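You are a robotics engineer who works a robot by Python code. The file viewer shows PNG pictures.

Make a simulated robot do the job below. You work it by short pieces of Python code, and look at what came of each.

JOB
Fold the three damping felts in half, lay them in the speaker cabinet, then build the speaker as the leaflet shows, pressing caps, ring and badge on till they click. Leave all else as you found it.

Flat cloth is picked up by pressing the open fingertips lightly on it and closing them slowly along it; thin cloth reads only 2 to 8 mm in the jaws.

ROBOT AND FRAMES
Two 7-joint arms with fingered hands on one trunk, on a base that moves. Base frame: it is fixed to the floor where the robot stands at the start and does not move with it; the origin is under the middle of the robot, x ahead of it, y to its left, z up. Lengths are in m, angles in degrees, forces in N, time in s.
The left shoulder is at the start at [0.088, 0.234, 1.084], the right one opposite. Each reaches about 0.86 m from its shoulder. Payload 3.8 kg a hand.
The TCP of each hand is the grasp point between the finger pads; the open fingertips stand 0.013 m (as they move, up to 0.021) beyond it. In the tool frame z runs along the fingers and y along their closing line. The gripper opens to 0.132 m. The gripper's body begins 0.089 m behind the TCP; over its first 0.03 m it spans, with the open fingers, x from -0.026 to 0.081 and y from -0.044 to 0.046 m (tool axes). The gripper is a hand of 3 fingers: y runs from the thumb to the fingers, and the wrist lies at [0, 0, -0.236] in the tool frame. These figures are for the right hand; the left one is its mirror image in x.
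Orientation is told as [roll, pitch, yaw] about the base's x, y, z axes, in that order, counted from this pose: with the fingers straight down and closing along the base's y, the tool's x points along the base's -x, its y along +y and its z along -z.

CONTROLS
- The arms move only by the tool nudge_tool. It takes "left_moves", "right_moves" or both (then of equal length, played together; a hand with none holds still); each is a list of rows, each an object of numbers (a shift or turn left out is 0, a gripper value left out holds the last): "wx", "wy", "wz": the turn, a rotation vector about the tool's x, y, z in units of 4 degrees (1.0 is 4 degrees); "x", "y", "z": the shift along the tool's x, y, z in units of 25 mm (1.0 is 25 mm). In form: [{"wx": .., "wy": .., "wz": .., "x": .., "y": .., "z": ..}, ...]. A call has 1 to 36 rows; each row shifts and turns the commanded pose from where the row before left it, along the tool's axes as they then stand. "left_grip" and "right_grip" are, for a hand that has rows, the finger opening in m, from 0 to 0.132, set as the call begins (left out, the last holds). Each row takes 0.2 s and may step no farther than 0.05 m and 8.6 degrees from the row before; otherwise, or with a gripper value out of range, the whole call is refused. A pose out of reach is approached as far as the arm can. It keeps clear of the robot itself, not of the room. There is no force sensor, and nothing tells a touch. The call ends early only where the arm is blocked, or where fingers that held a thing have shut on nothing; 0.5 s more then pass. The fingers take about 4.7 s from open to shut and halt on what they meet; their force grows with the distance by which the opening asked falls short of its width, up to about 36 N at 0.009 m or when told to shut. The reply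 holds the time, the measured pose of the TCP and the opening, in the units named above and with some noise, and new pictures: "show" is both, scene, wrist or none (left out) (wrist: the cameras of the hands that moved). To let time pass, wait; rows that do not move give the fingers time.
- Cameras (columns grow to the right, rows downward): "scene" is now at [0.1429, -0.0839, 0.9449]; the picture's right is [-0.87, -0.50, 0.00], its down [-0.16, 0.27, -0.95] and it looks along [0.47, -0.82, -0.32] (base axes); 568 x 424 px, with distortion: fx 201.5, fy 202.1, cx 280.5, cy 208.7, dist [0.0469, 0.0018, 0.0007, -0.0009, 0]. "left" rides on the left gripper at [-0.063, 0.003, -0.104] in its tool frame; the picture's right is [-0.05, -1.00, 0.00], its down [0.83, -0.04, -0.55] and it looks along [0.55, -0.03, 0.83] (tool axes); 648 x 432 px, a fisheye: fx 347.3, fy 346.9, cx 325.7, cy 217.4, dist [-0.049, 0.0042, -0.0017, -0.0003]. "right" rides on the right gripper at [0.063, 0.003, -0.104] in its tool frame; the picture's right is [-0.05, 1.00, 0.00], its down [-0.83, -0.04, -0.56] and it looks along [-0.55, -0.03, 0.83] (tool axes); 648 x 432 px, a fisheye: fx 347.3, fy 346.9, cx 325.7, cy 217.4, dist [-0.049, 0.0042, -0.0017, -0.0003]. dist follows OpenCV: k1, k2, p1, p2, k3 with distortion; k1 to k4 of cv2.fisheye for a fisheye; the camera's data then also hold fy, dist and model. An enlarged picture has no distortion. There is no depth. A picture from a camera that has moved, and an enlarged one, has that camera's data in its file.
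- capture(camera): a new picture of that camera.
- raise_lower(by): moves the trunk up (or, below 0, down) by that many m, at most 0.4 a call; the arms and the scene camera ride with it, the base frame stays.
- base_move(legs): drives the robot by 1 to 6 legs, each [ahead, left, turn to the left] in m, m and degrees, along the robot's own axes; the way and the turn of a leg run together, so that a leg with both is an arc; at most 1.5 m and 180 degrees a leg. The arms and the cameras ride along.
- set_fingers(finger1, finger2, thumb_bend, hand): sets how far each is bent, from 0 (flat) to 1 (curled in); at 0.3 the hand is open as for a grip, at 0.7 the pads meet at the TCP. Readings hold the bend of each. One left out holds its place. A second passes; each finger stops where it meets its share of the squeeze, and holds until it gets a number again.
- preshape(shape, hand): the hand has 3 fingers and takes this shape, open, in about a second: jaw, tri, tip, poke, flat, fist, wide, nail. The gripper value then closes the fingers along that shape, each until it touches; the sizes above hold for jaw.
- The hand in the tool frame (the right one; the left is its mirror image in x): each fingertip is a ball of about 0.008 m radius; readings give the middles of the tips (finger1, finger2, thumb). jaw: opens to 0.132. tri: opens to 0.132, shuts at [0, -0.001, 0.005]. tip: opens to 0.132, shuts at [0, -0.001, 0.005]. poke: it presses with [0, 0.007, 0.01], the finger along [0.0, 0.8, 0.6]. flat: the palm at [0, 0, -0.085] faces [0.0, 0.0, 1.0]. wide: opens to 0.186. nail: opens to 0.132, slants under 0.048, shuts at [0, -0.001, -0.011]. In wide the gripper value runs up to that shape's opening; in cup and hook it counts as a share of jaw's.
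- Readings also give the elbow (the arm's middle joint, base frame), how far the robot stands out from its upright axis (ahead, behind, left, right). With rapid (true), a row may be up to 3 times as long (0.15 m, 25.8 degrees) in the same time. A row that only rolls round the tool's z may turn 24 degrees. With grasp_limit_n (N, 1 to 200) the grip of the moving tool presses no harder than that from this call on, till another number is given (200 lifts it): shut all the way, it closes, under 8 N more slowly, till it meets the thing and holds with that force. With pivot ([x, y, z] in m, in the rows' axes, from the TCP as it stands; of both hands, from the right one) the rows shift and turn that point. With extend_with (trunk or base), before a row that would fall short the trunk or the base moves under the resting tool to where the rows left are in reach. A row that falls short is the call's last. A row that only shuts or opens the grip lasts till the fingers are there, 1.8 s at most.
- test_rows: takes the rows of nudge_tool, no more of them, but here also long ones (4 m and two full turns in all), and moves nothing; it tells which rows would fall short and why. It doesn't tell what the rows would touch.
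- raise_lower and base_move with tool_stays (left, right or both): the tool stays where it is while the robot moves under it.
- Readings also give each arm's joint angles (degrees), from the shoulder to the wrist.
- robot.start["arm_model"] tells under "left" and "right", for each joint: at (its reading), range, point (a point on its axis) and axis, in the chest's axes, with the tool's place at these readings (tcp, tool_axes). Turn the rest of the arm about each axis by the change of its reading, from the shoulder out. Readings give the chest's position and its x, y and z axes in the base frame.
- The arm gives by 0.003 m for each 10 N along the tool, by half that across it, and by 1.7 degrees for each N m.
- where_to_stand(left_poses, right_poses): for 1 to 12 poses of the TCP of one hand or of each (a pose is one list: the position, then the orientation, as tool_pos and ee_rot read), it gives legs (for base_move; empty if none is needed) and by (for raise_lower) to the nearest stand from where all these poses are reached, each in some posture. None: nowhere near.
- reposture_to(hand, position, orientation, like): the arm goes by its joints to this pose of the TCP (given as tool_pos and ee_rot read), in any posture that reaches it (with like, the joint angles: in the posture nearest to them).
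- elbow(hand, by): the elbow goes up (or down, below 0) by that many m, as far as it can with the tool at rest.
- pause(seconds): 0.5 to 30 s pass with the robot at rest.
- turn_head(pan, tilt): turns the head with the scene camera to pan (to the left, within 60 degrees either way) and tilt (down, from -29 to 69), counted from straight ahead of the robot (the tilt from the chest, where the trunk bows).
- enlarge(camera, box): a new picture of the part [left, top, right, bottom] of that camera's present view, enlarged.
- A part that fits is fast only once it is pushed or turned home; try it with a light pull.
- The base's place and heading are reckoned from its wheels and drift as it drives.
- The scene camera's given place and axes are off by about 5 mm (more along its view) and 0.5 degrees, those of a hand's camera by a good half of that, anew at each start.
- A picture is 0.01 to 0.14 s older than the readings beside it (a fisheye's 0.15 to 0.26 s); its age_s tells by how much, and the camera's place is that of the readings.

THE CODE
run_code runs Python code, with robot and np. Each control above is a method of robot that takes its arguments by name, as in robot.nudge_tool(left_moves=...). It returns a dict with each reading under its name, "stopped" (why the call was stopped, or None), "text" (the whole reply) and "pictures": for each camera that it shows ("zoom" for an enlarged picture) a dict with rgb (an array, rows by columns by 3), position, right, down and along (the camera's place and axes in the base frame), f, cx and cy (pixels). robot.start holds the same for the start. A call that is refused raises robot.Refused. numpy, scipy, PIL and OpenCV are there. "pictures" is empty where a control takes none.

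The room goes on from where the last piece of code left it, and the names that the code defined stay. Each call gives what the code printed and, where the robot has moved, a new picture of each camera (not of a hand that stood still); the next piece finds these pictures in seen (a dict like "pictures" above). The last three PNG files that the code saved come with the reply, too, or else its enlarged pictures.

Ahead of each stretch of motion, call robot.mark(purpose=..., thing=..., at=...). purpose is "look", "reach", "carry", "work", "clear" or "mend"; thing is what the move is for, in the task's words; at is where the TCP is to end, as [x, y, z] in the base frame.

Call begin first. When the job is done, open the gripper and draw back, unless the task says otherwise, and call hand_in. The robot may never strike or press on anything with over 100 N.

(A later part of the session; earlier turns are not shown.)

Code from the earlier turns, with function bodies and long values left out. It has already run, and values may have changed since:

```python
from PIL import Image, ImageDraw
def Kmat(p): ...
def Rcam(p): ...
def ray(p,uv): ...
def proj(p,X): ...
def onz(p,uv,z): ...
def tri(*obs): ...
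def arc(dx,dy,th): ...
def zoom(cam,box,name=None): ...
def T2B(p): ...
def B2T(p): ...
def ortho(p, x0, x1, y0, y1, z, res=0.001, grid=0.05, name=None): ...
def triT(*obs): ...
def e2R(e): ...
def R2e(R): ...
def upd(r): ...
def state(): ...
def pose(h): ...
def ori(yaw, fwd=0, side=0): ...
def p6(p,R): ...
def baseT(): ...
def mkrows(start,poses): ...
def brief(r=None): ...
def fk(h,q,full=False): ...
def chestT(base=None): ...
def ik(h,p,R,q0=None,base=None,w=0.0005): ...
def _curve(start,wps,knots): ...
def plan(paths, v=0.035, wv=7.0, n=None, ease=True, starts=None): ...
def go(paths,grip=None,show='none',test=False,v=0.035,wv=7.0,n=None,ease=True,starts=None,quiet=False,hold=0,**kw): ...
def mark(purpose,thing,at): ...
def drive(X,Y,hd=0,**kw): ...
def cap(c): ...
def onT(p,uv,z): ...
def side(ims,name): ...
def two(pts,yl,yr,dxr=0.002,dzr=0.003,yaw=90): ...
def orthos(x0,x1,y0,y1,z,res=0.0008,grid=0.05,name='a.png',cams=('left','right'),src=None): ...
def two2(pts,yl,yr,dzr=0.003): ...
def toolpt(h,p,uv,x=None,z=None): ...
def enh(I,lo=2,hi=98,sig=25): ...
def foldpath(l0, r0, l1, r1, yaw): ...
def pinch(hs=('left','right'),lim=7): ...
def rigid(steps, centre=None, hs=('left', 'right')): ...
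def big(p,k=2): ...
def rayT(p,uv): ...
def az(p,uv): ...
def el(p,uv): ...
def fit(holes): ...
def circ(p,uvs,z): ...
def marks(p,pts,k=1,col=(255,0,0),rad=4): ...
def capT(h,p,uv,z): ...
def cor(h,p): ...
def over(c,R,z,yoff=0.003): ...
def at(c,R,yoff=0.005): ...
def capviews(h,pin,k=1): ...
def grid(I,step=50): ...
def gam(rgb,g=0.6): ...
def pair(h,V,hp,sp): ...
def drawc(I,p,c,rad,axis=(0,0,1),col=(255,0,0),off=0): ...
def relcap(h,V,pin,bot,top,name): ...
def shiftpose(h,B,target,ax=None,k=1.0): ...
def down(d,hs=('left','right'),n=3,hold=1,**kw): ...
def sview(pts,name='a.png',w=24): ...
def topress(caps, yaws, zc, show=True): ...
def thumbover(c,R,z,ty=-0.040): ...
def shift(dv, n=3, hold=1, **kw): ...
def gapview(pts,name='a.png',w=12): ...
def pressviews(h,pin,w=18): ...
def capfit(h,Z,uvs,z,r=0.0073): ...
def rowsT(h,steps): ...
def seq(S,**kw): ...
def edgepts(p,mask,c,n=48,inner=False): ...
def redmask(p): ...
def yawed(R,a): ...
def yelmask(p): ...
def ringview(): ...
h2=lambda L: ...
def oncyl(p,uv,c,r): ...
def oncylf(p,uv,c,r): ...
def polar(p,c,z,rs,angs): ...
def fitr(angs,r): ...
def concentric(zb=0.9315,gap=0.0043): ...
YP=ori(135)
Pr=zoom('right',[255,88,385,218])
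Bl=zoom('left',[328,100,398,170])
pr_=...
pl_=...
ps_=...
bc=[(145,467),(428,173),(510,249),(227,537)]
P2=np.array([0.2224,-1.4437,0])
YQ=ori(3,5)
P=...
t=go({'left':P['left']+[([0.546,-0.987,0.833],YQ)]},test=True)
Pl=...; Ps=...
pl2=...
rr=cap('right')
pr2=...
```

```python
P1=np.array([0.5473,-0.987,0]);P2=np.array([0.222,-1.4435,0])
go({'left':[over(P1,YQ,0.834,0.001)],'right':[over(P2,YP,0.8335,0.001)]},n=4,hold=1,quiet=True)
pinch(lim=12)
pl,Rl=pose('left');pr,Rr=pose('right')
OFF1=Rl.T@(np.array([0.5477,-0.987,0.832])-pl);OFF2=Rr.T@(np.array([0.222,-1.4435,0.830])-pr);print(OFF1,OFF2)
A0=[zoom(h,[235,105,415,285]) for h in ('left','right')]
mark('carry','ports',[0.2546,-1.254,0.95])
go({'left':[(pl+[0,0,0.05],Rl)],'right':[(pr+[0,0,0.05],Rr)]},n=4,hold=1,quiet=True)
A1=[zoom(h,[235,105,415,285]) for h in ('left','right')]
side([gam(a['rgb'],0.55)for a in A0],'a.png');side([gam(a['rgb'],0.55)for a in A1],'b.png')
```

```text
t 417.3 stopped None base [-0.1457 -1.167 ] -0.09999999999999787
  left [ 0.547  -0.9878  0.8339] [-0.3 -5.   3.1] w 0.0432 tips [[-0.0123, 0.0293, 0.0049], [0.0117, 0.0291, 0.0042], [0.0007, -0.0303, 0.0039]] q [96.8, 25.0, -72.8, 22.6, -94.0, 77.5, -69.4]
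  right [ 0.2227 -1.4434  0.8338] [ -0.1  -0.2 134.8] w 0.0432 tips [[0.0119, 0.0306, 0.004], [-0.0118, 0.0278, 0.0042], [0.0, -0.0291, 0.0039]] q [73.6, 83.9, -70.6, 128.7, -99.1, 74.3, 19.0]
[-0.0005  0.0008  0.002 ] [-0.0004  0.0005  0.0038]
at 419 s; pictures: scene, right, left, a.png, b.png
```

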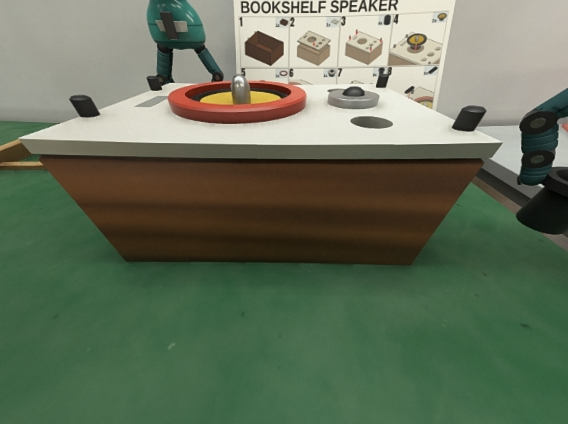

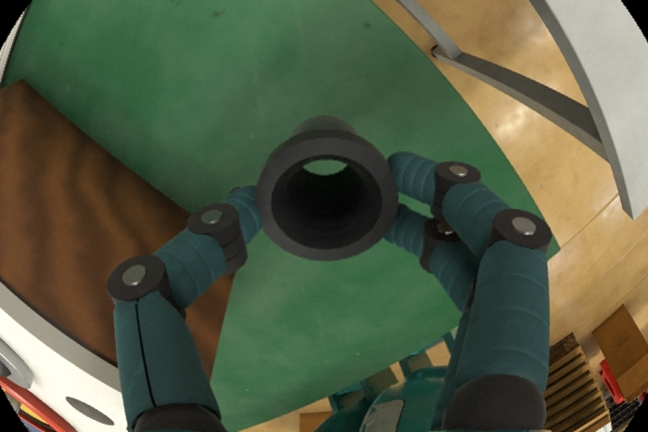

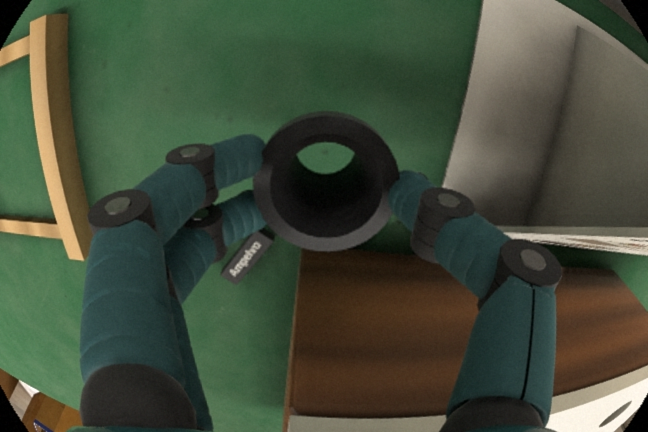

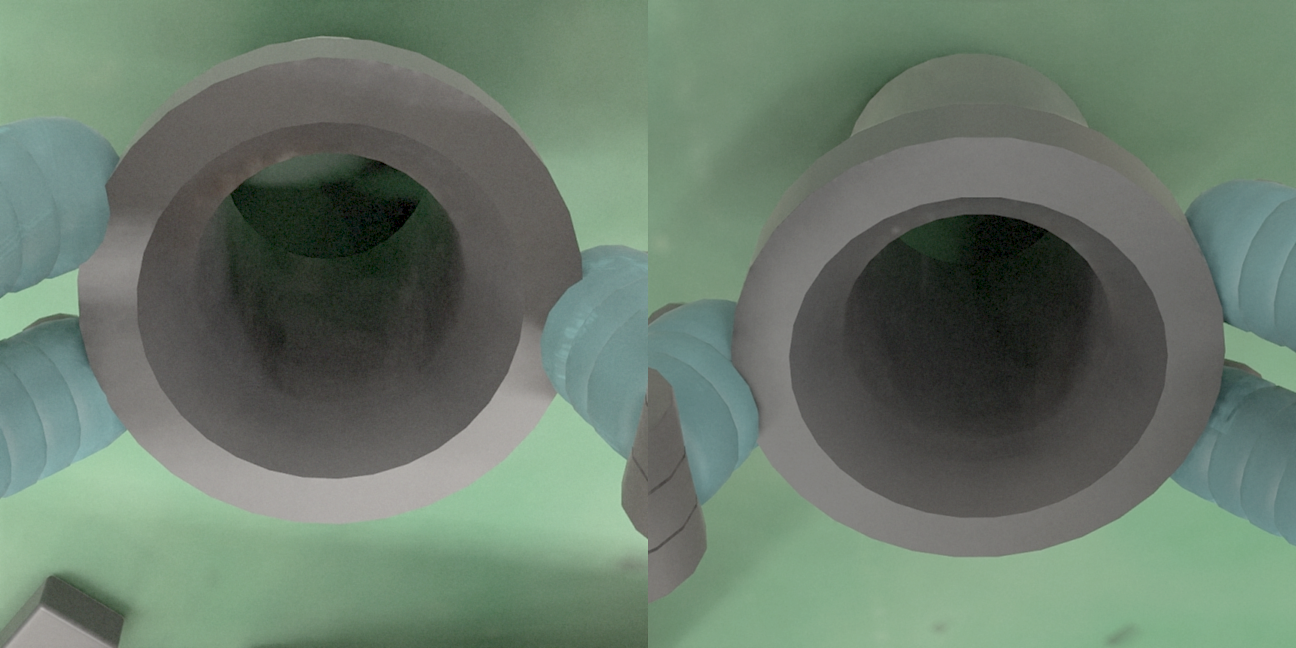

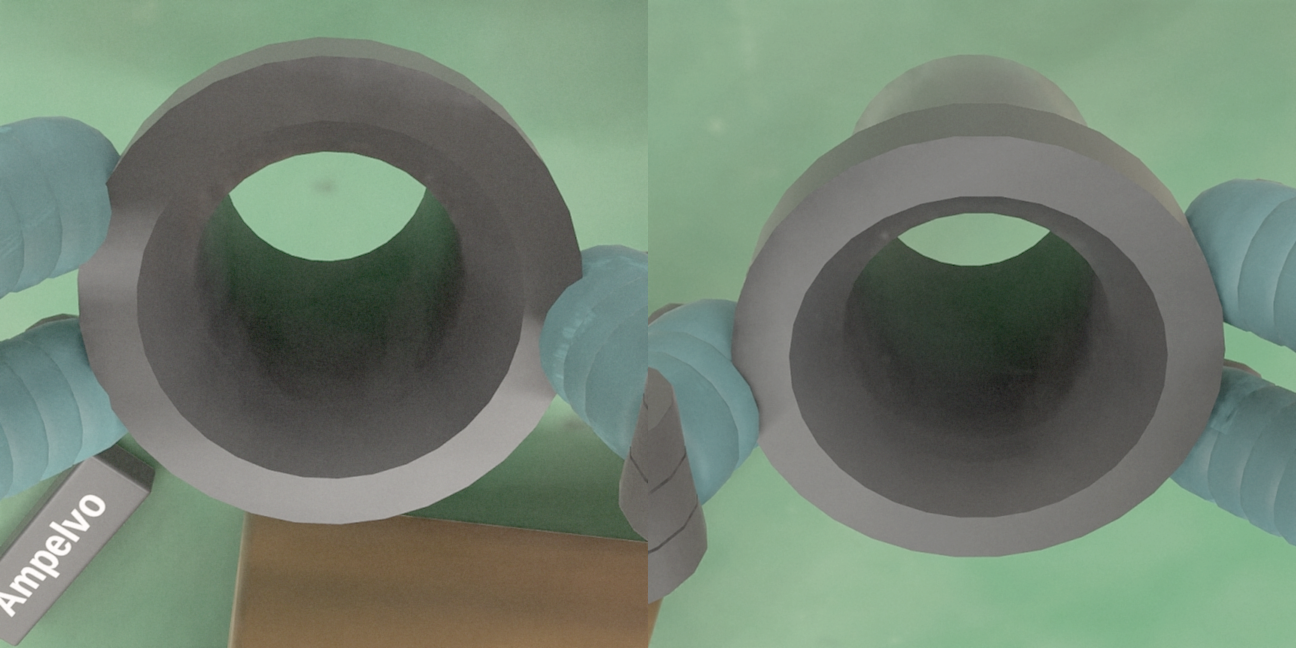

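```python
pl,Rl=pose('left');pr,Rr=pose('right')
RP=yawed(Rr,48);NH=np.array([0.2555,-1.2525,0])
tgt=np.array([NH[0],NH[1],0.934+0.004+0.050])-RP@OFF2
P={'left':[([0.535,-0.98,0.97],Rl),([0.49,-0.98,1.012],Rl),([0.43,-0.99,1.018],Rl),([0.42,-1.0,1.018],Rl)],
   'right':[([0.225,-1.44,0.975],yawed(Rr,8)),([0.235,-1.385,1.018],yawed(Rr,24)),([tgt[0]-0.002,tgt[1]-0.018,1.017],RP),(tgt,RP)]}
t=go(P,test=True,v=0.028)
if 'every row' in t['text']:
    go(P,v=0.028,hold=2)
    Ws=zoom('scene',[330,75,420,142]);Wr=zoom('right',[245,85,405,245]);side([gam(Wr['rgb'],0.6),gam(Ws['rgb'],0.6)],'a.png')
```

```text
13 rows: every row is in reach
left fingertips at the last pose, as now bent (base frame): [[0.477, -1.487, 1.014], [0.454, -1.481, 1.012], [0.449, -1.541, 1.014]]
right fingertips at the last pose, as now bent (base frame): [[0.223, -1.729, 0.987], [0.201, -1.721, 0.987], [0.228, -1.669, 0.988]]
t 422.0 stopped None base [-0.1457 -1.167 ] -0.09999999999999787
  left [ 0.4198 -0.9999  1.0181] [-0.3 -4.8  3.2] w 0.0426 tips [[-0.012, 0.0298, 0.0047], [0.0117, 0.0291, 0.0042], [0.0007, -0.0303, 0.0039]] q [104.6, 55.8, -67.1, 84.9, -86.7, 95.6, -34.2]
  right [ 0.2562 -1.252   0.9919] [   0.2    0.3 -177.2] w 0.0432 tips [[0.0119, 0.0306, 0.004], [-0.0118, 0.0278, 0.0042], [0.0, -0.0291, 0.0039]] q [101.8, 53.6, -63.4, 116.5, -81.4, 96.7, -6.8]
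at 422 s; pictures: scene, right, left, a.png
```

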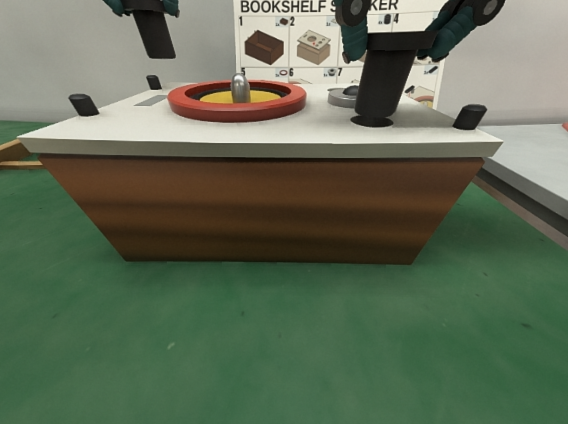

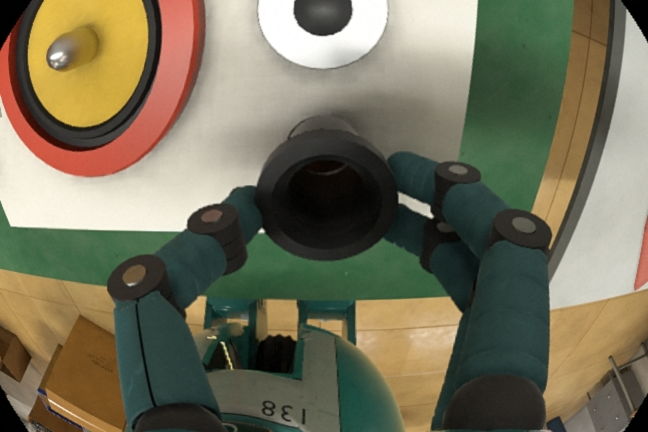

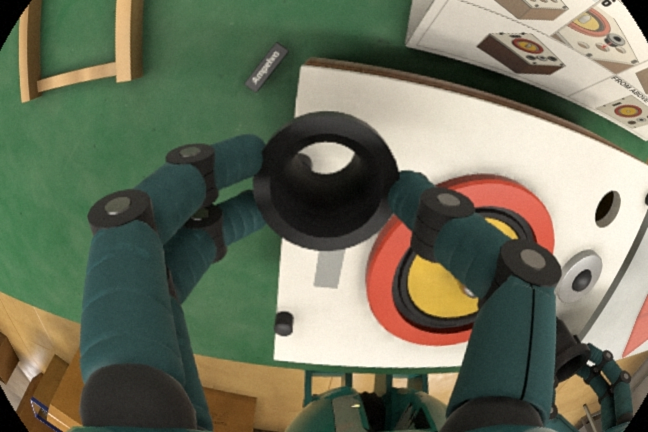

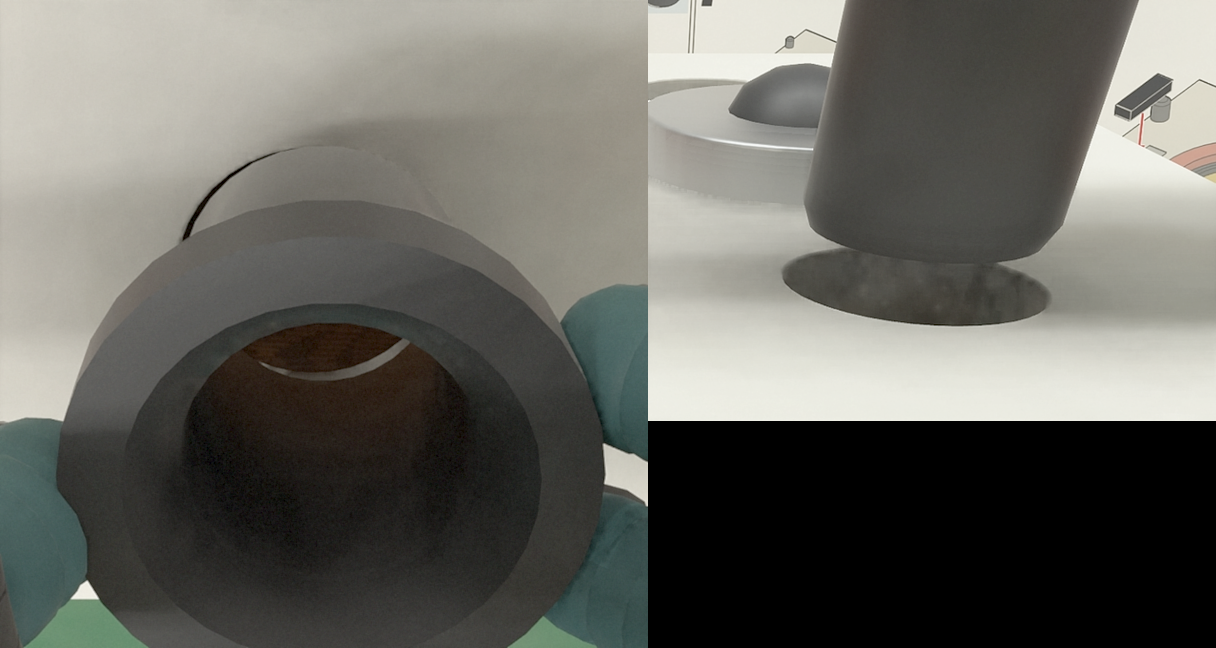

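```python
def tubecheck(h,Ws,Wr,tl,tr,hl_,hr_,harc,tarc,zb,top=None):
    f=lambda uv:(uv[0]-648,uv[1])
    at_=(az(Ws,f(tl))+az(Ws,f(tr)))/2;wt=az(Ws,f(tl))-az(Ws,f(tr));ah=(az(Ws,f(hl_))+az(Ws,f(hr_)))/2;wh=az(Ws,f(hl_))-az(Ws,f(hr_))
    ch,e=capfit(h,Wr,harc,zb,r=0.018);o=B2T(Ws['position']);D=np.linalg.norm(ch-o[:2])
    zz=lambda uv:(lambda o,v:(o+v*D/np.linalg.norm(v[:2]))[2])(*rayT(Ws,f(uv)))
    dz=(zz(tl)+zz(tr)-zz(hl_)-zz(hr_))/2
    print('scene: need lateral(left+) %.4f'%((ah-at_)*D),'hole dia %.4f tube dia %.4f'%(wh*D,wt*D),'dz %.4f'%dz,'az',np.degrees(ah))
    ct,e2=capfit(h,Wr,tarc,zb+dz,r=0.018*wt/wh);d=ch-ct;print('hand: hole',ch,e,'tube',ct,e2,'need',d,'lateral',d@[-np.sin(ah),np.cos(ah)],'depth',d@[np.cos(ah),np.sin(ah)])
    if top:
        a2=(az(Ws,f(top[0]))+az(Ws,f(top[1])))/2;print('lean left deg',np.degrees((a2-at_)*D/((zz(top[0])+zz(top[1])-zz(tl)-zz(tr))/2)))
    return ah
ah=tubecheck('right',Ws,Wr,(804,205),(1064,224),(781,273),(1051,299),[(182,238),(194,208),(219,181),(250,159),(275,151)],[(204,206),(240,171),(278,152),(325,145),(375,155),(410,175)],0.934,top=((843,5),(1136,5)))
pr,Rr=pose('right');print('flange centre',pr+Rr@OFF2)
```

```text
scene: need lateral(left+) -0.0002 hole dia 0.0385 tube dia 0.0357 dz 0.0100 az -22.962349091934797
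hand: hole [ 0.2548 -1.251 ] 0.0001318368313627527 tube [ 0.2592 -1.2521] 0.00014412088076552407 need [-0.0044  0.0011] lateral -0.0006911268481556451 depth -0.004460022871226866
lean left deg 0.7579325870501425
flange centre [ 0.2558 -1.2526  0.9881]
at 422 s; pictures: none, as the robot has not moved
```

```python
seq({'right':[([-0.0035,0.001,-0.003],2),([0,0,-0.013],4),([0,0,0],1)]})
Ws=zoom('scene',[330,75,420,142]);Wr=zoom('right',[245,85,405,245]);side([gam(Wr['rgb'],0.6),gam(Ws['rgb'],0.6)],'a.png')
```

```text
stopped None
  right [ 0.2534 -1.2518  0.9759] short [ 0.0007 -0.0008  0.    ] [   0.2    0.3 -177.1] w 0.0432 [[0.0119, 0.0306, 0.004], [-0.0118, 0.0278, 0.0042], [0.0, -0.0291, 0.0039]]
at 424 s; pictures: scene, right, a.png
```

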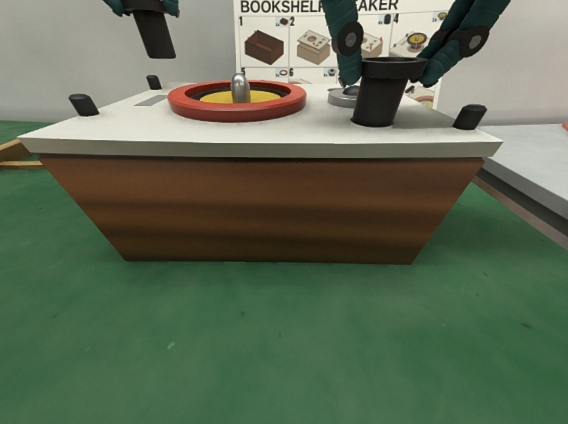

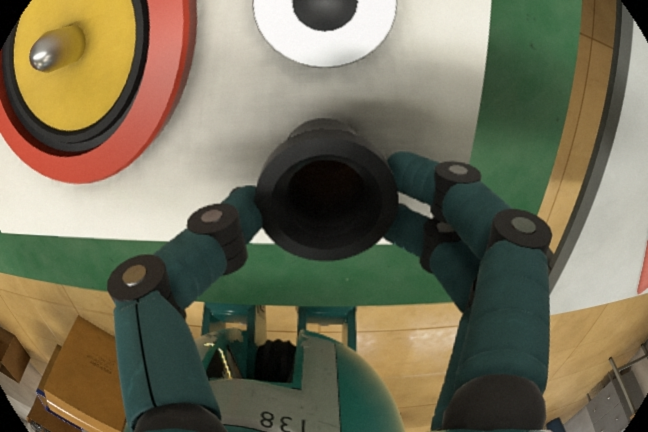

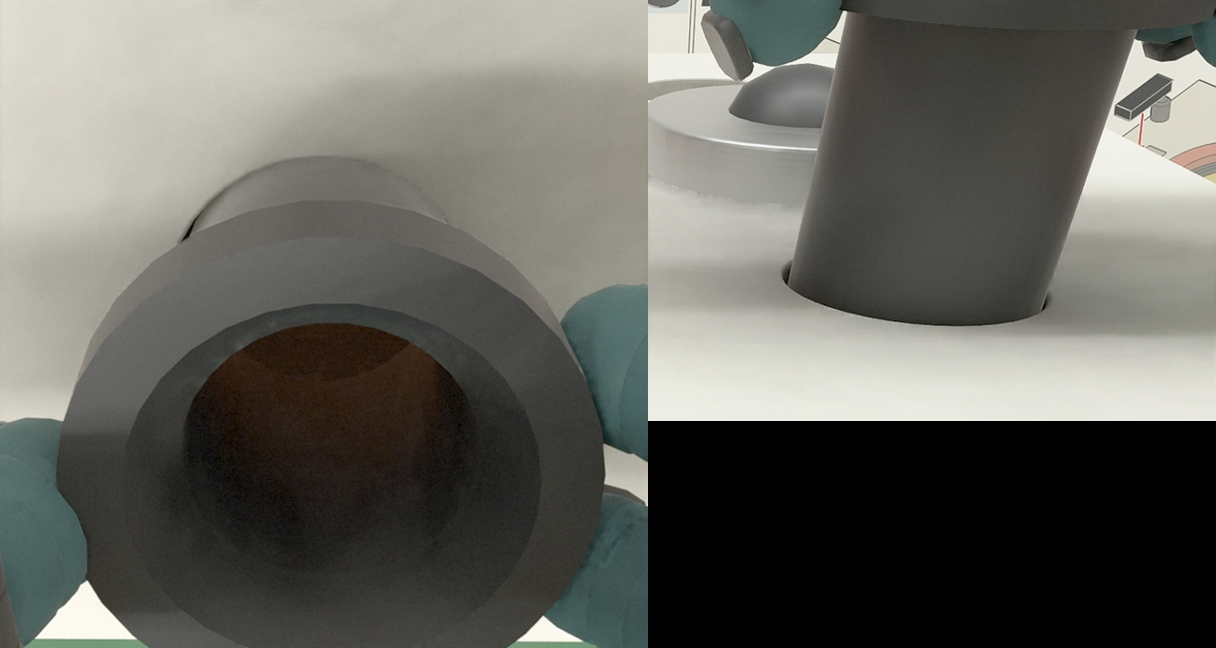

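```python
seq({'right':[([0,0,-0.022],4),([0,0,-0.005],2),([0,0,0],1)]})
mark('clear','ports',[0.22,-1.48,1.0])
seq({'right':[([0,0,0],2)]},right_grip=0.054,grasp_limit_n=200)
Ws0=zoom('scene',[330,75,420,142])
pr,Rr=pose('right');pl,Rl=pose('left')
go({'right':[(pr+[0,0,0.045],Rr)]},n=3,quiet=True)
FH=np.array([0.3955,-1.2550,0]);RQ=yawed(Rl,-8)
tgt=np.array([FH[0],FH[1],0.9315+0.004+0.051])-RQ@OFF1
P={'left':[([0.412,-1.08,1.02],Rl),([tgt[0],tgt[1]+0.02,1.016],RQ),(tgt,RQ)],'right':[([0.235,-1.38,1.0],ori(170)),([0.22,-1.47,1.0],ori(160)),([0.22,-1.48,1.0],ori(160))]}
t=go(P,test=True,v=0.028)
if 'every row' in t['text']:
    mark('carry','ports',tgt-[0,0,0.04])
    go(P,v=0.028,hold=2)
    Ws=zoom('scene',[305,55,375,107]);Wl=zoom('left',[245,85,405,245]);side([gam(Wl['rgb'],0.6),gam(Ws['rgb'],0.6)],'a.png')
```

```text
stopped None
  right [ 0.2537 -1.2516  0.9495] short [0.0003 0.0002 0.0006] [   0.2    0.3 -177.2] w 0.0432 [[0.0119, 0.0306, 0.004], [-0.0118, 0.0278, 0.0042], [0.0, -0.0291, 0.0039]]
stopped None
  right [ 0.2537 -1.2516  0.9496] short [0.     0.     0.0001] [   0.2    0.3 -177.2] w 0.0534 [[0.0121, 0.0346, 0.0051], [-0.0127, 0.0349, 0.0053], [0.0001, -0.0354, 0.0042]]
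13 rows: every row is in reach
left fingertips at the last pose, as now bent (base frame): [[0.372, -1.724, 0.984], [0.35, -1.714, 0.982], [0.337, -1.773, 0.984]]
right fingertips at the last pose, as now bent (base frame): [[0.098, -1.935, 0.995], [0.079, -1.92, 0.995], [0.133, -1.872, 0.996]]
t 430.4 stopped None base [-0.1457 -1.167 ] -0.09999999999999787
  left [ 0.3937 -1.2555  0.988 ] [-0.2 -5.  -5.1] w 0.0426 tips [[-0.012, 0.0286, 0.0048], [0.0117, 0.0291, 0.0042], [0.0007, -0.0303, 0.0039]] q [113.4, 18.7, -71.0, 61.8, -90.3, 92.6, -28.0]
  right [ 0.219  -1.48    1.0001] [ -0.2   0.2 159.9] w 0.054 tips [[0.0121, 0.0346, 0.0051], [-0.0127, 0.0349, 0.0053], [-0.0001, -0.0365, 0.0046]] q [87.4, 98.7, -57.6, 128.4, -73.6, 89.1, -17.0]
at 430 s; pictures: scene, right, left, a.png
```

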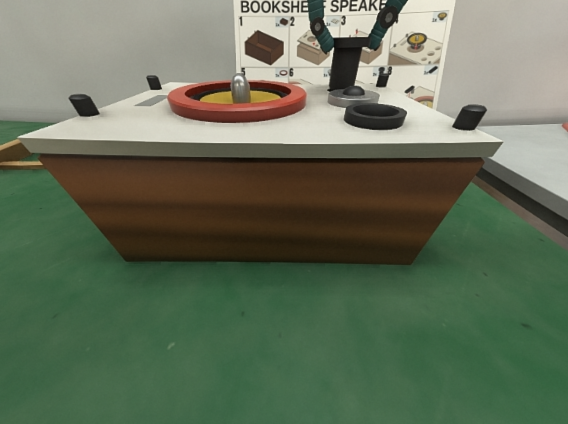

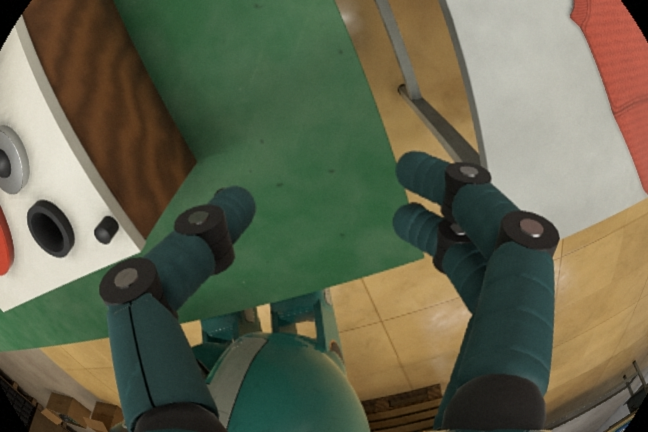

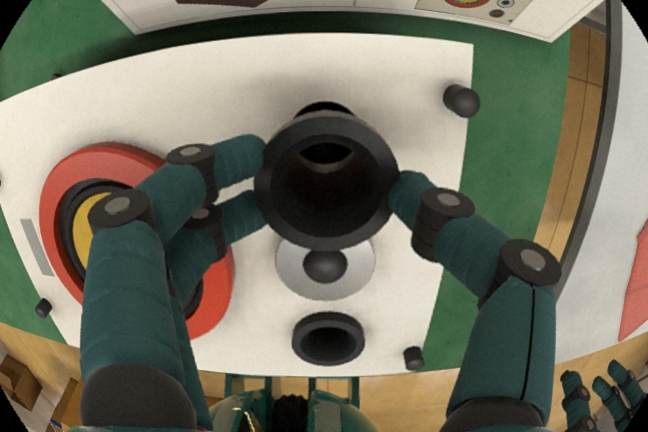

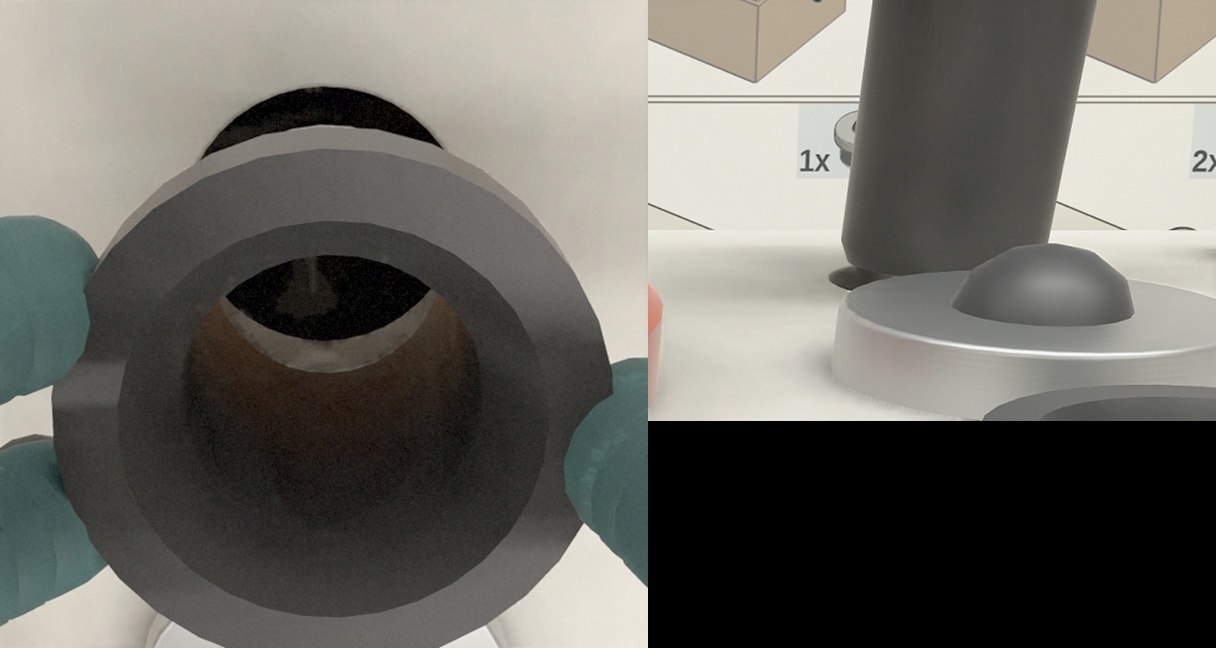

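```python
w=cor('left',Wl);pl,Rl=pose('left');zt=(pl+Rl@OFF1)[2]
ha=[(201,160),(225,124),(270,96),(325,86),(380,96),(420,120),(445,150)]
for z in (0.930,0.932,0.934): print('hole',z,capfit('left',Wl,ha,z,r=0.018),circ(w,ha,z))
print('flange',zt,circ(w,[(53,410),(86,285),(190,181),(330,148),(470,185),(570,265),(612,390),(560,555),(440,645),(215,645),(95,545)],zt))
print('flange inner',circ(w,[(119,420),(150,320),(230,245),(335,221),(440,247),(520,325),(549,420),(510,535),(430,598),(335,617),(235,597),(150,520)],zt))
print('mouth',circ(w,[(223,302),(250,342),(285,365),(325,373),(370,365),(405,340),(432,294)],zt-0.05))
ah=az(Ws,(828-648,277));o=B2T(Ws['position']);D=0.345
print('scene lateral need',(ah-0.018/D-(az(Ws,(842-648,240))+az(Ws,(1050-648,240)))/2)*D,(az(Ws,(842-648,240))-az(Ws,(1050-648,240)))*D,'lean',((az(Ws,(872-648,5))+az(Ws,(1095-648,5)))/2-(az(Ws,(842-648,240))+az(Ws,(1050-648,240)))/2)*D/0.034*57.3)
```

```text
hole 0.93 (array([ 0.3987, -1.2557]), np.float64(0.00024335017286914937)) (array([ 0.398 , -1.2557]), np.float64(0.0371), 0.0001)
hole 0.932 (array([ 0.3989, -1.2557]), np.float64(0.0002152888479167621)) (array([ 0.3986, -1.2557]), np.float64(0.0366), 0.0001)
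hole 0.934 (array([ 0.3992, -1.2557]), np.float64(0.00019706656583024992)) (array([ 0.3991, -1.2557]), np.float64(0.0362), 0.0001)
flange 0.9861012928889614 (array([ 0.3945, -1.2558]), np.float64(0.0526), 0.0002)
flange inner (array([ 0.3943, -1.256 ]), np.float64(0.0405), 0.0001)
mouth (array([ 0.3949, -1.2557]), np.float64(0.0279), 0.0001)
scene lateral need 0.001130987081977185 0.035062787479887156 lean 0.41392163993045455
at 430 s; pictures: none, as the robot has not moved
```

```python
seq({'left':[([0.004,0,-0.002],2),([0,0,-0.013],4),([0,0,0],1)]})
Ws=zoom('scene',[305,55,375,107]);Wl=zoom('left',[245,85,405,245]);side([gam(Wl['rgb'],0.6),gam(Ws['rgb'],0.6)],'a.png')
```

```text
stopped None
  left [ 0.3963 -1.256   0.9793] short [-0.0014 -0.0005  0.0063] [-0.3 -5.2 -5.1] w 0.0429 [[-0.012, 0.0286, 0.0048], [0.0117, 0.0291, 0.0042], [0.0007, -0.0303, 0.0039]]
at 432 s; pictures: scene, left, a.png
```

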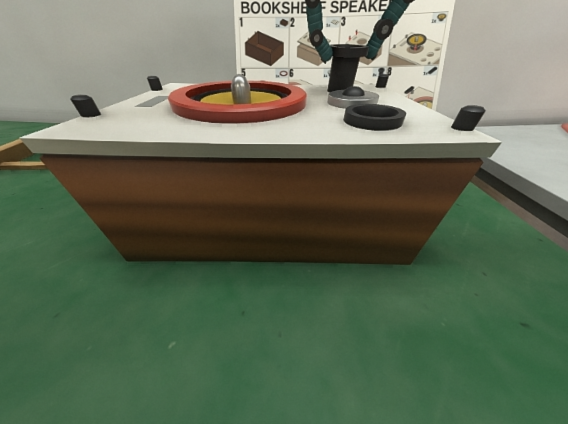

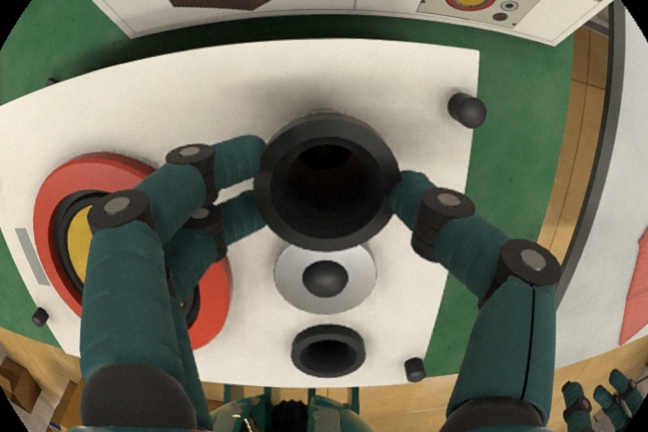

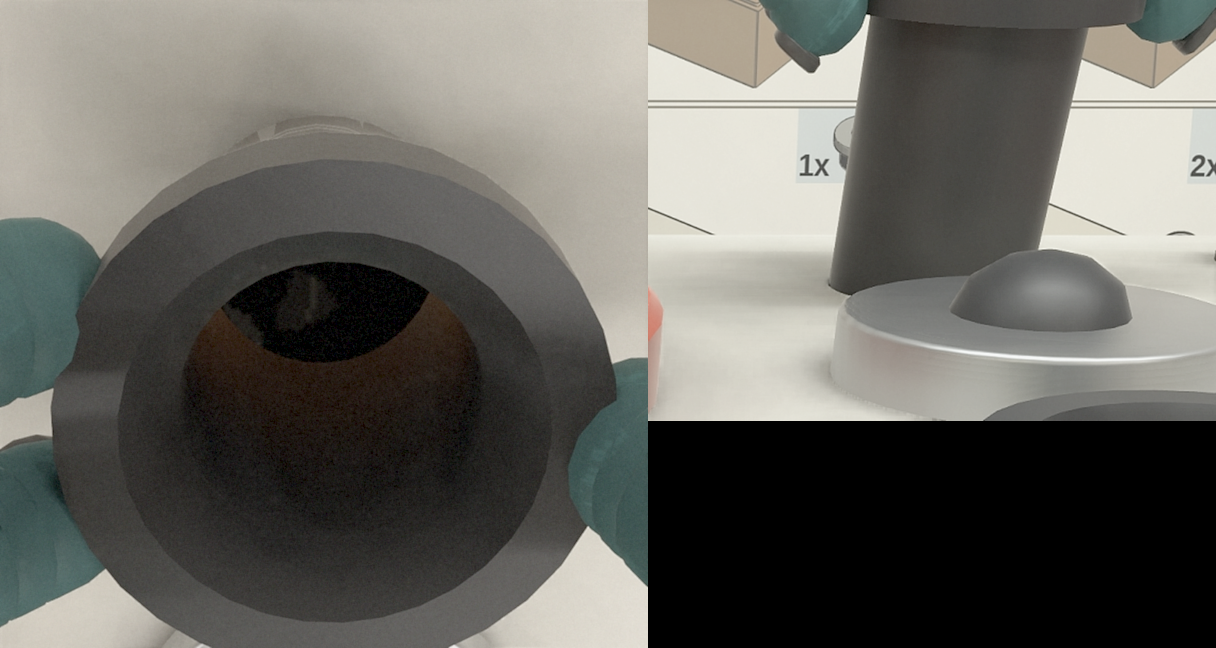

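```python
w=cor('left',Wl);pl,Rl=pose('left');zt=(pl+Rl@OFF1)[2]
for dz in (0,0.001,0.002):
    print(dz,'flange inner',circ(w,[(118,428),(150,328),(230,254),(335,231),(440,256),(522,335),(551,428),(510,542),(430,604),(335,622),(235,603),(150,528)],zt+dz),'mouth',circ(w,[(221,308),(245,334),(280,355),(322,362),(365,353),(402,329),(429,293)],zt+dz-0.05))
print('hole',capfit('left',Wl,[(235,146),(260,128),(295,118),(325,115),(360,120),(400,136)],0.932,r=0.018))
print('lean',((az(Ws,(870-648,20))+az(Ws,(1087-648,30)))/2-(az(Ws,(834-648,255))+az(Ws,(1040-648,250)))/2)*0.345/0.034*57.3)
```

```text
0 flange inner (array([ 0.3959, -1.2566]), np.float64(0.0404), 0.0001) mouth (array([ 0.4001, -1.2557]), np.float64(0.03), 0.0001)
0.001 flange inner (array([ 0.3963, -1.2566]), np.float64(0.0401), 0.0001) mouth (array([ 0.4004, -1.2557]), np.float64(0.0298), 0.0001)
0.002 flange inner (array([ 0.3968, -1.2566]), np.float64(0.0397), 0.0001) mouth (array([ 0.4006, -1.2557]), np.float64(0.0296), 0.0001)
hole (array([ 0.3994, -1.256 ]), np.float64(0.0001567680150358075))
lean -1.1913903967124924
at 432 s; pictures: none, as the robot has not moved
```

```python
mark('mend','ports',[0.398,-1.2555,0.97])
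seq({'left':[([0.002,0.0002,0.0065],3),([0.0003,0,0],1),([0,0,-0.007],3),([0,0,0],1)]})
Ws=zoom('scene',[305,55,375,107]);Wl=zoom('left',[245,85,405,245]);side([gam(Wl['rgb'],0.6),gam(Ws['rgb'],0.6)],'a.png')
```

```text
stopped None
  left [ 0.3982 -1.2557  0.9796] short [-0.0004  0.      0.0008] [-0.4 -5.2 -5.2] w 0.0426 [[-0.012, 0.0286, 0.0048], [0.0117, 0.0291, 0.0042], [0.0002, -0.0293, 0.0034]]
at 434 s; pictures: scene, a.png
```

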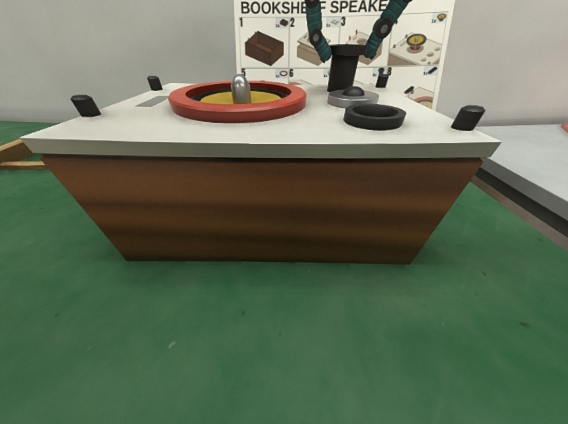

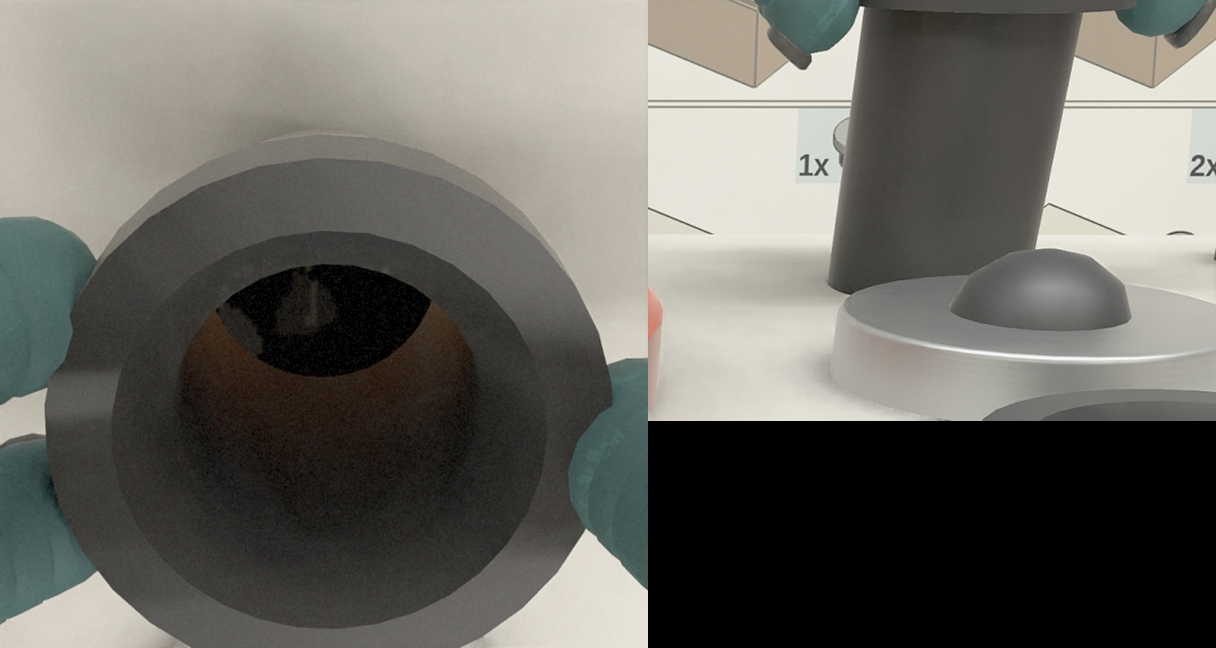

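```python
seq({'left':[([0,0,0.008],2),([-0.0002,-0.001,0.005],2),([0,0,0],2)]})
Ws=zoom('scene',[305,55,375,107]);Wl=zoom('left',[245,85,405,245]);side([gam(Wl['rgb'],0.45),gam(Ws['rgb'],0.5)],'a.png')
Wr=zoom('right',[0,40,100,140],'b.png')
```

```text
stopped None
  left [ 0.4002 -1.2566  0.9862] short [ 0.0022  0.0001 -0.0064] [-0.3 -5.  -5.1] w 0.0423 [[-0.0122, 0.0299, 0.005], [0.0117, 0.0291, 0.0042], [0.0002, -0.0293, 0.0034]]
at 435 s; pictures: scene, left, a.png, b.png
```

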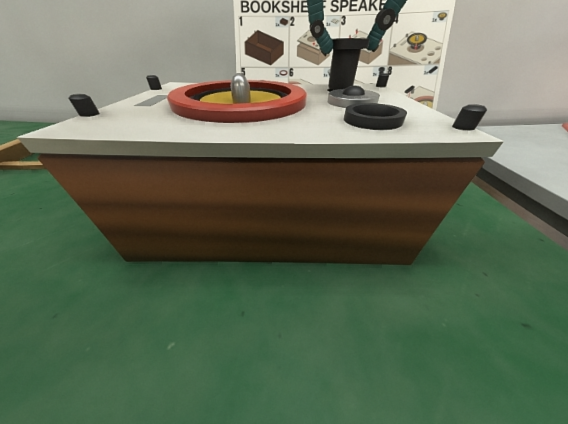

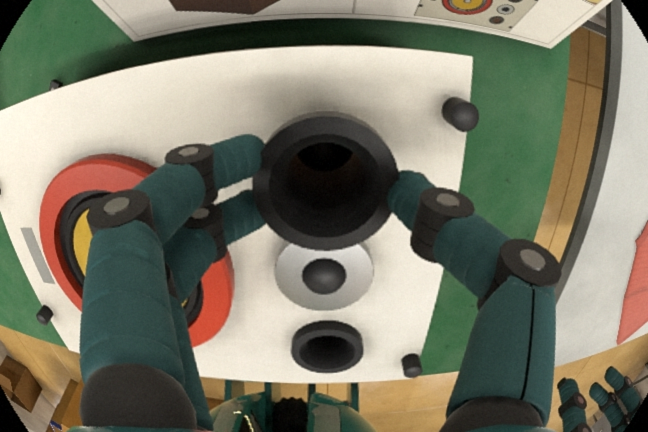

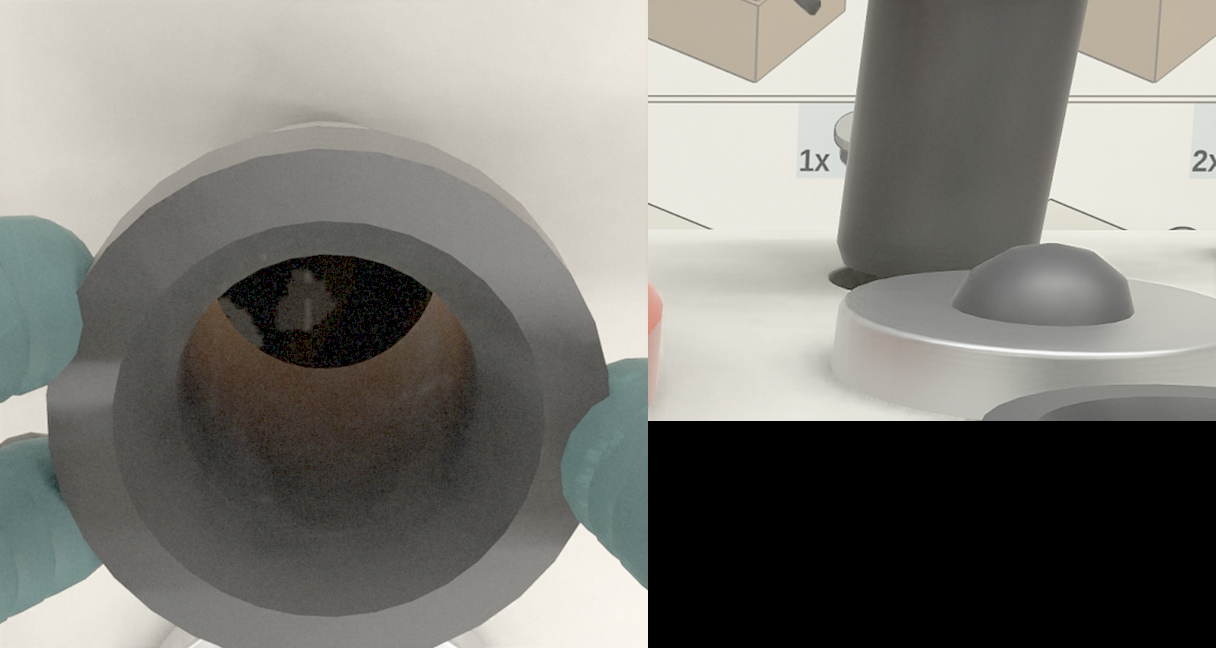

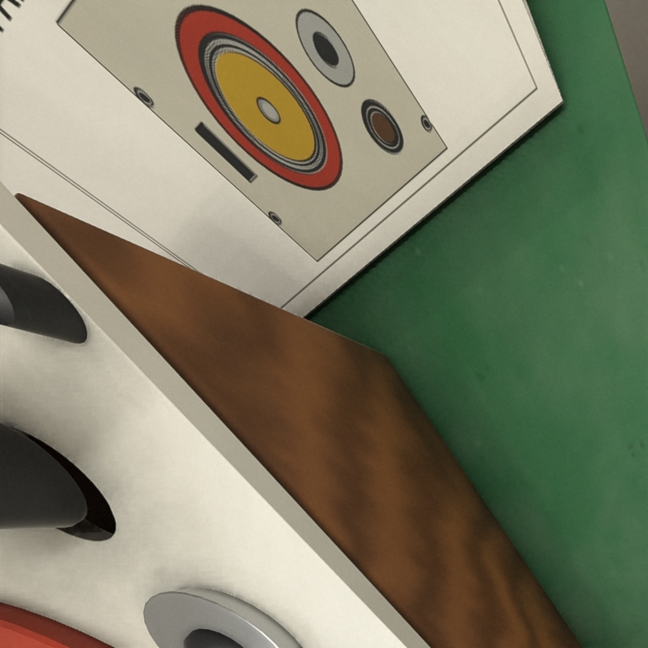

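```python
Wr=zoom('right',[0,92,36,128]);Image.fromarray(gam(Wr['rgb'],0.45)).save('b.png')
w=cor('left',Wl);pl,Rl=pose('left');zt=(pl+Rl@OFF1)[2]
print('flange inner',circ(w,[(112,420),(143,320),(223,245),(328,221),(433,247),(514,325),(543,420),(504,535),(424,598),(328,617),(228,597),(143,520)],zt))
mo=[(217,300),(243,335),(280,359),(325,368),(370,358),(406,331),(432,293)]
print('mouth',circ(w,mo,zt-0.05),capfit('left',Wl,mo,zt-0.05,r=0.014),'first time',(0.3949,-1.2557))
print('tube far arc',capfit('left',Wl,[(272,131),(295,124),(322,122),(345,123),(370,128)],zt-0.048,r=0.017))
ah=az(Ws,(828-648,277));D=0.345
print('left gap',(ah-az(Ws,(837-648,243)))*D,'width',(az(Ws,(837-648,243))-az(Ws,(1042-648,240)))*D,'lean',((az(Ws,(866-648,5))+az(Ws,(1086-648,5)))/2-(az(Ws,(837-648,243))+az(Ws,(1042-648,240)))/2)*D/0.034*57.3)
```

```text
flange inner (array([ 0.4004, -1.2565]), np.float64(0.0406), 0.0001)
mouth (array([ 0.4026, -1.2565]), np.float64(0.0294), 0.0001) (array([ 0.4017, -1.2565]), np.float64(0.0004966918971801154)) first time (0.3949, -1.2557)
tube far arc (array([ 0.403 , -1.2567]), np.float64(0.00010737584848461226))
left gap 0.0008026516160385293 width 0.03454868470384853 lean 0.6028369279931205
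at 435 s; pictures: b.png
```

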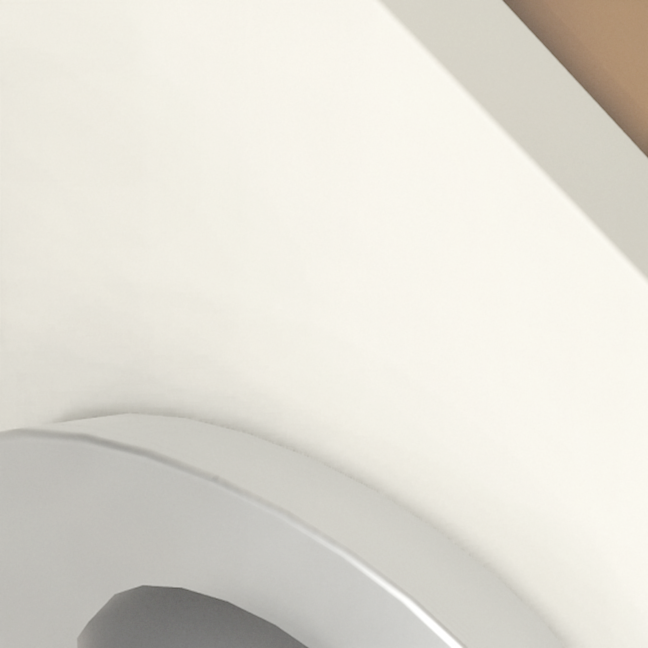

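```python
Wr=zoom('right',[0,55,84,139]);I=Image.fromarray(gam(Wr['rgb'],0.45));wr=cor('right',Wr)
I2=I.crop((0,380,200,600)).resize((1000,1100),Image.BICUBIC);I2.save('b.png');I.save('a.png')
```

```text
at 435 s; pictures: b.png, a.png
```

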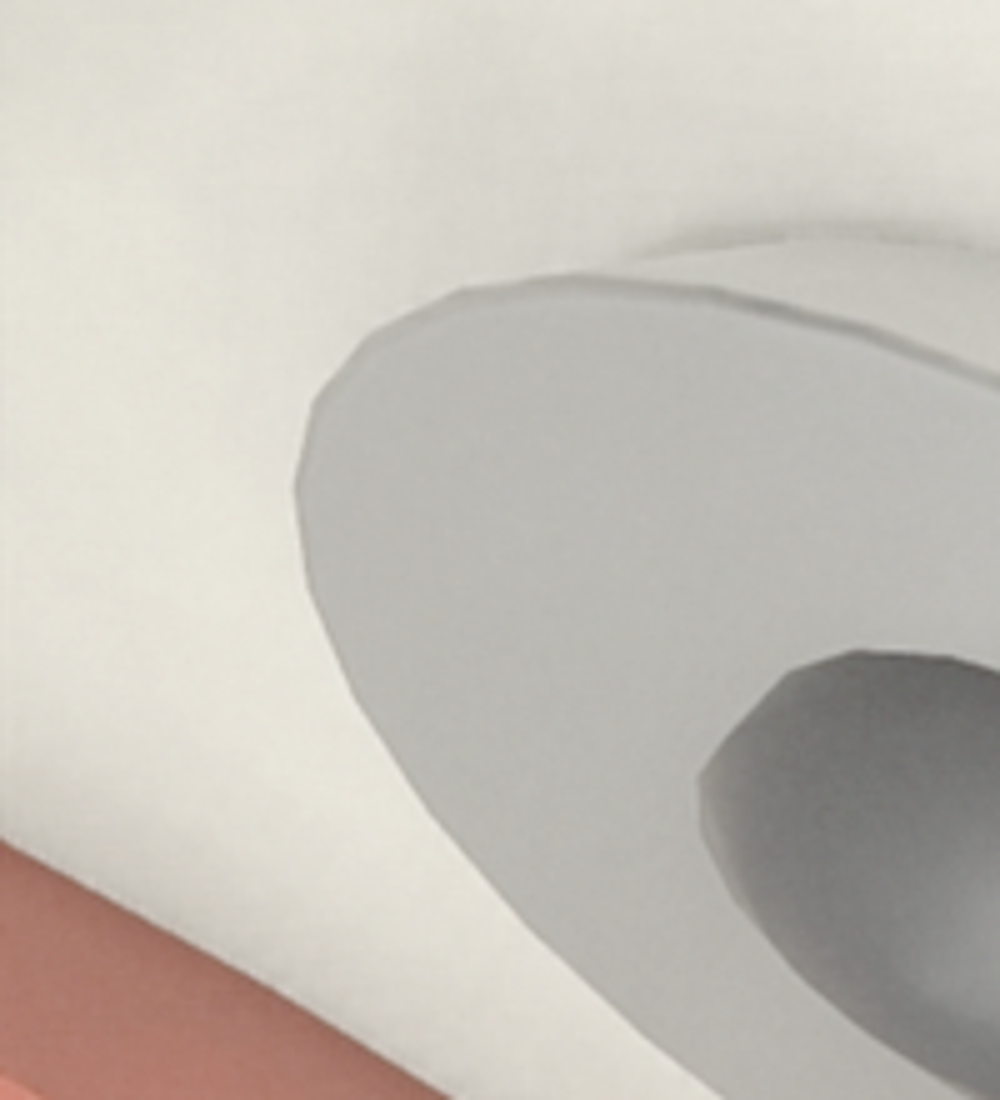

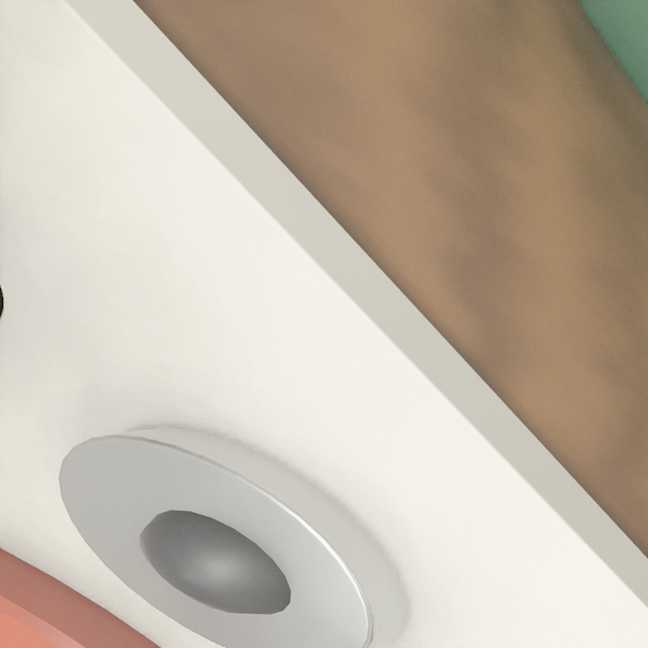

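```python
Wr=zoom('right',[0,40,100,140]);I=Image.fromarray(gam(Wr['rgb'],0.4));wr=cor('right',Wr)
I.crop((0,400,160,570)).resize((960,1020),Image.BICUBIC).save('b.png');print(B2T(Wr['position']))
```

```text
[ 0.2765 -1.5055  1.1047]
at 435 s; pictures: b.png
```

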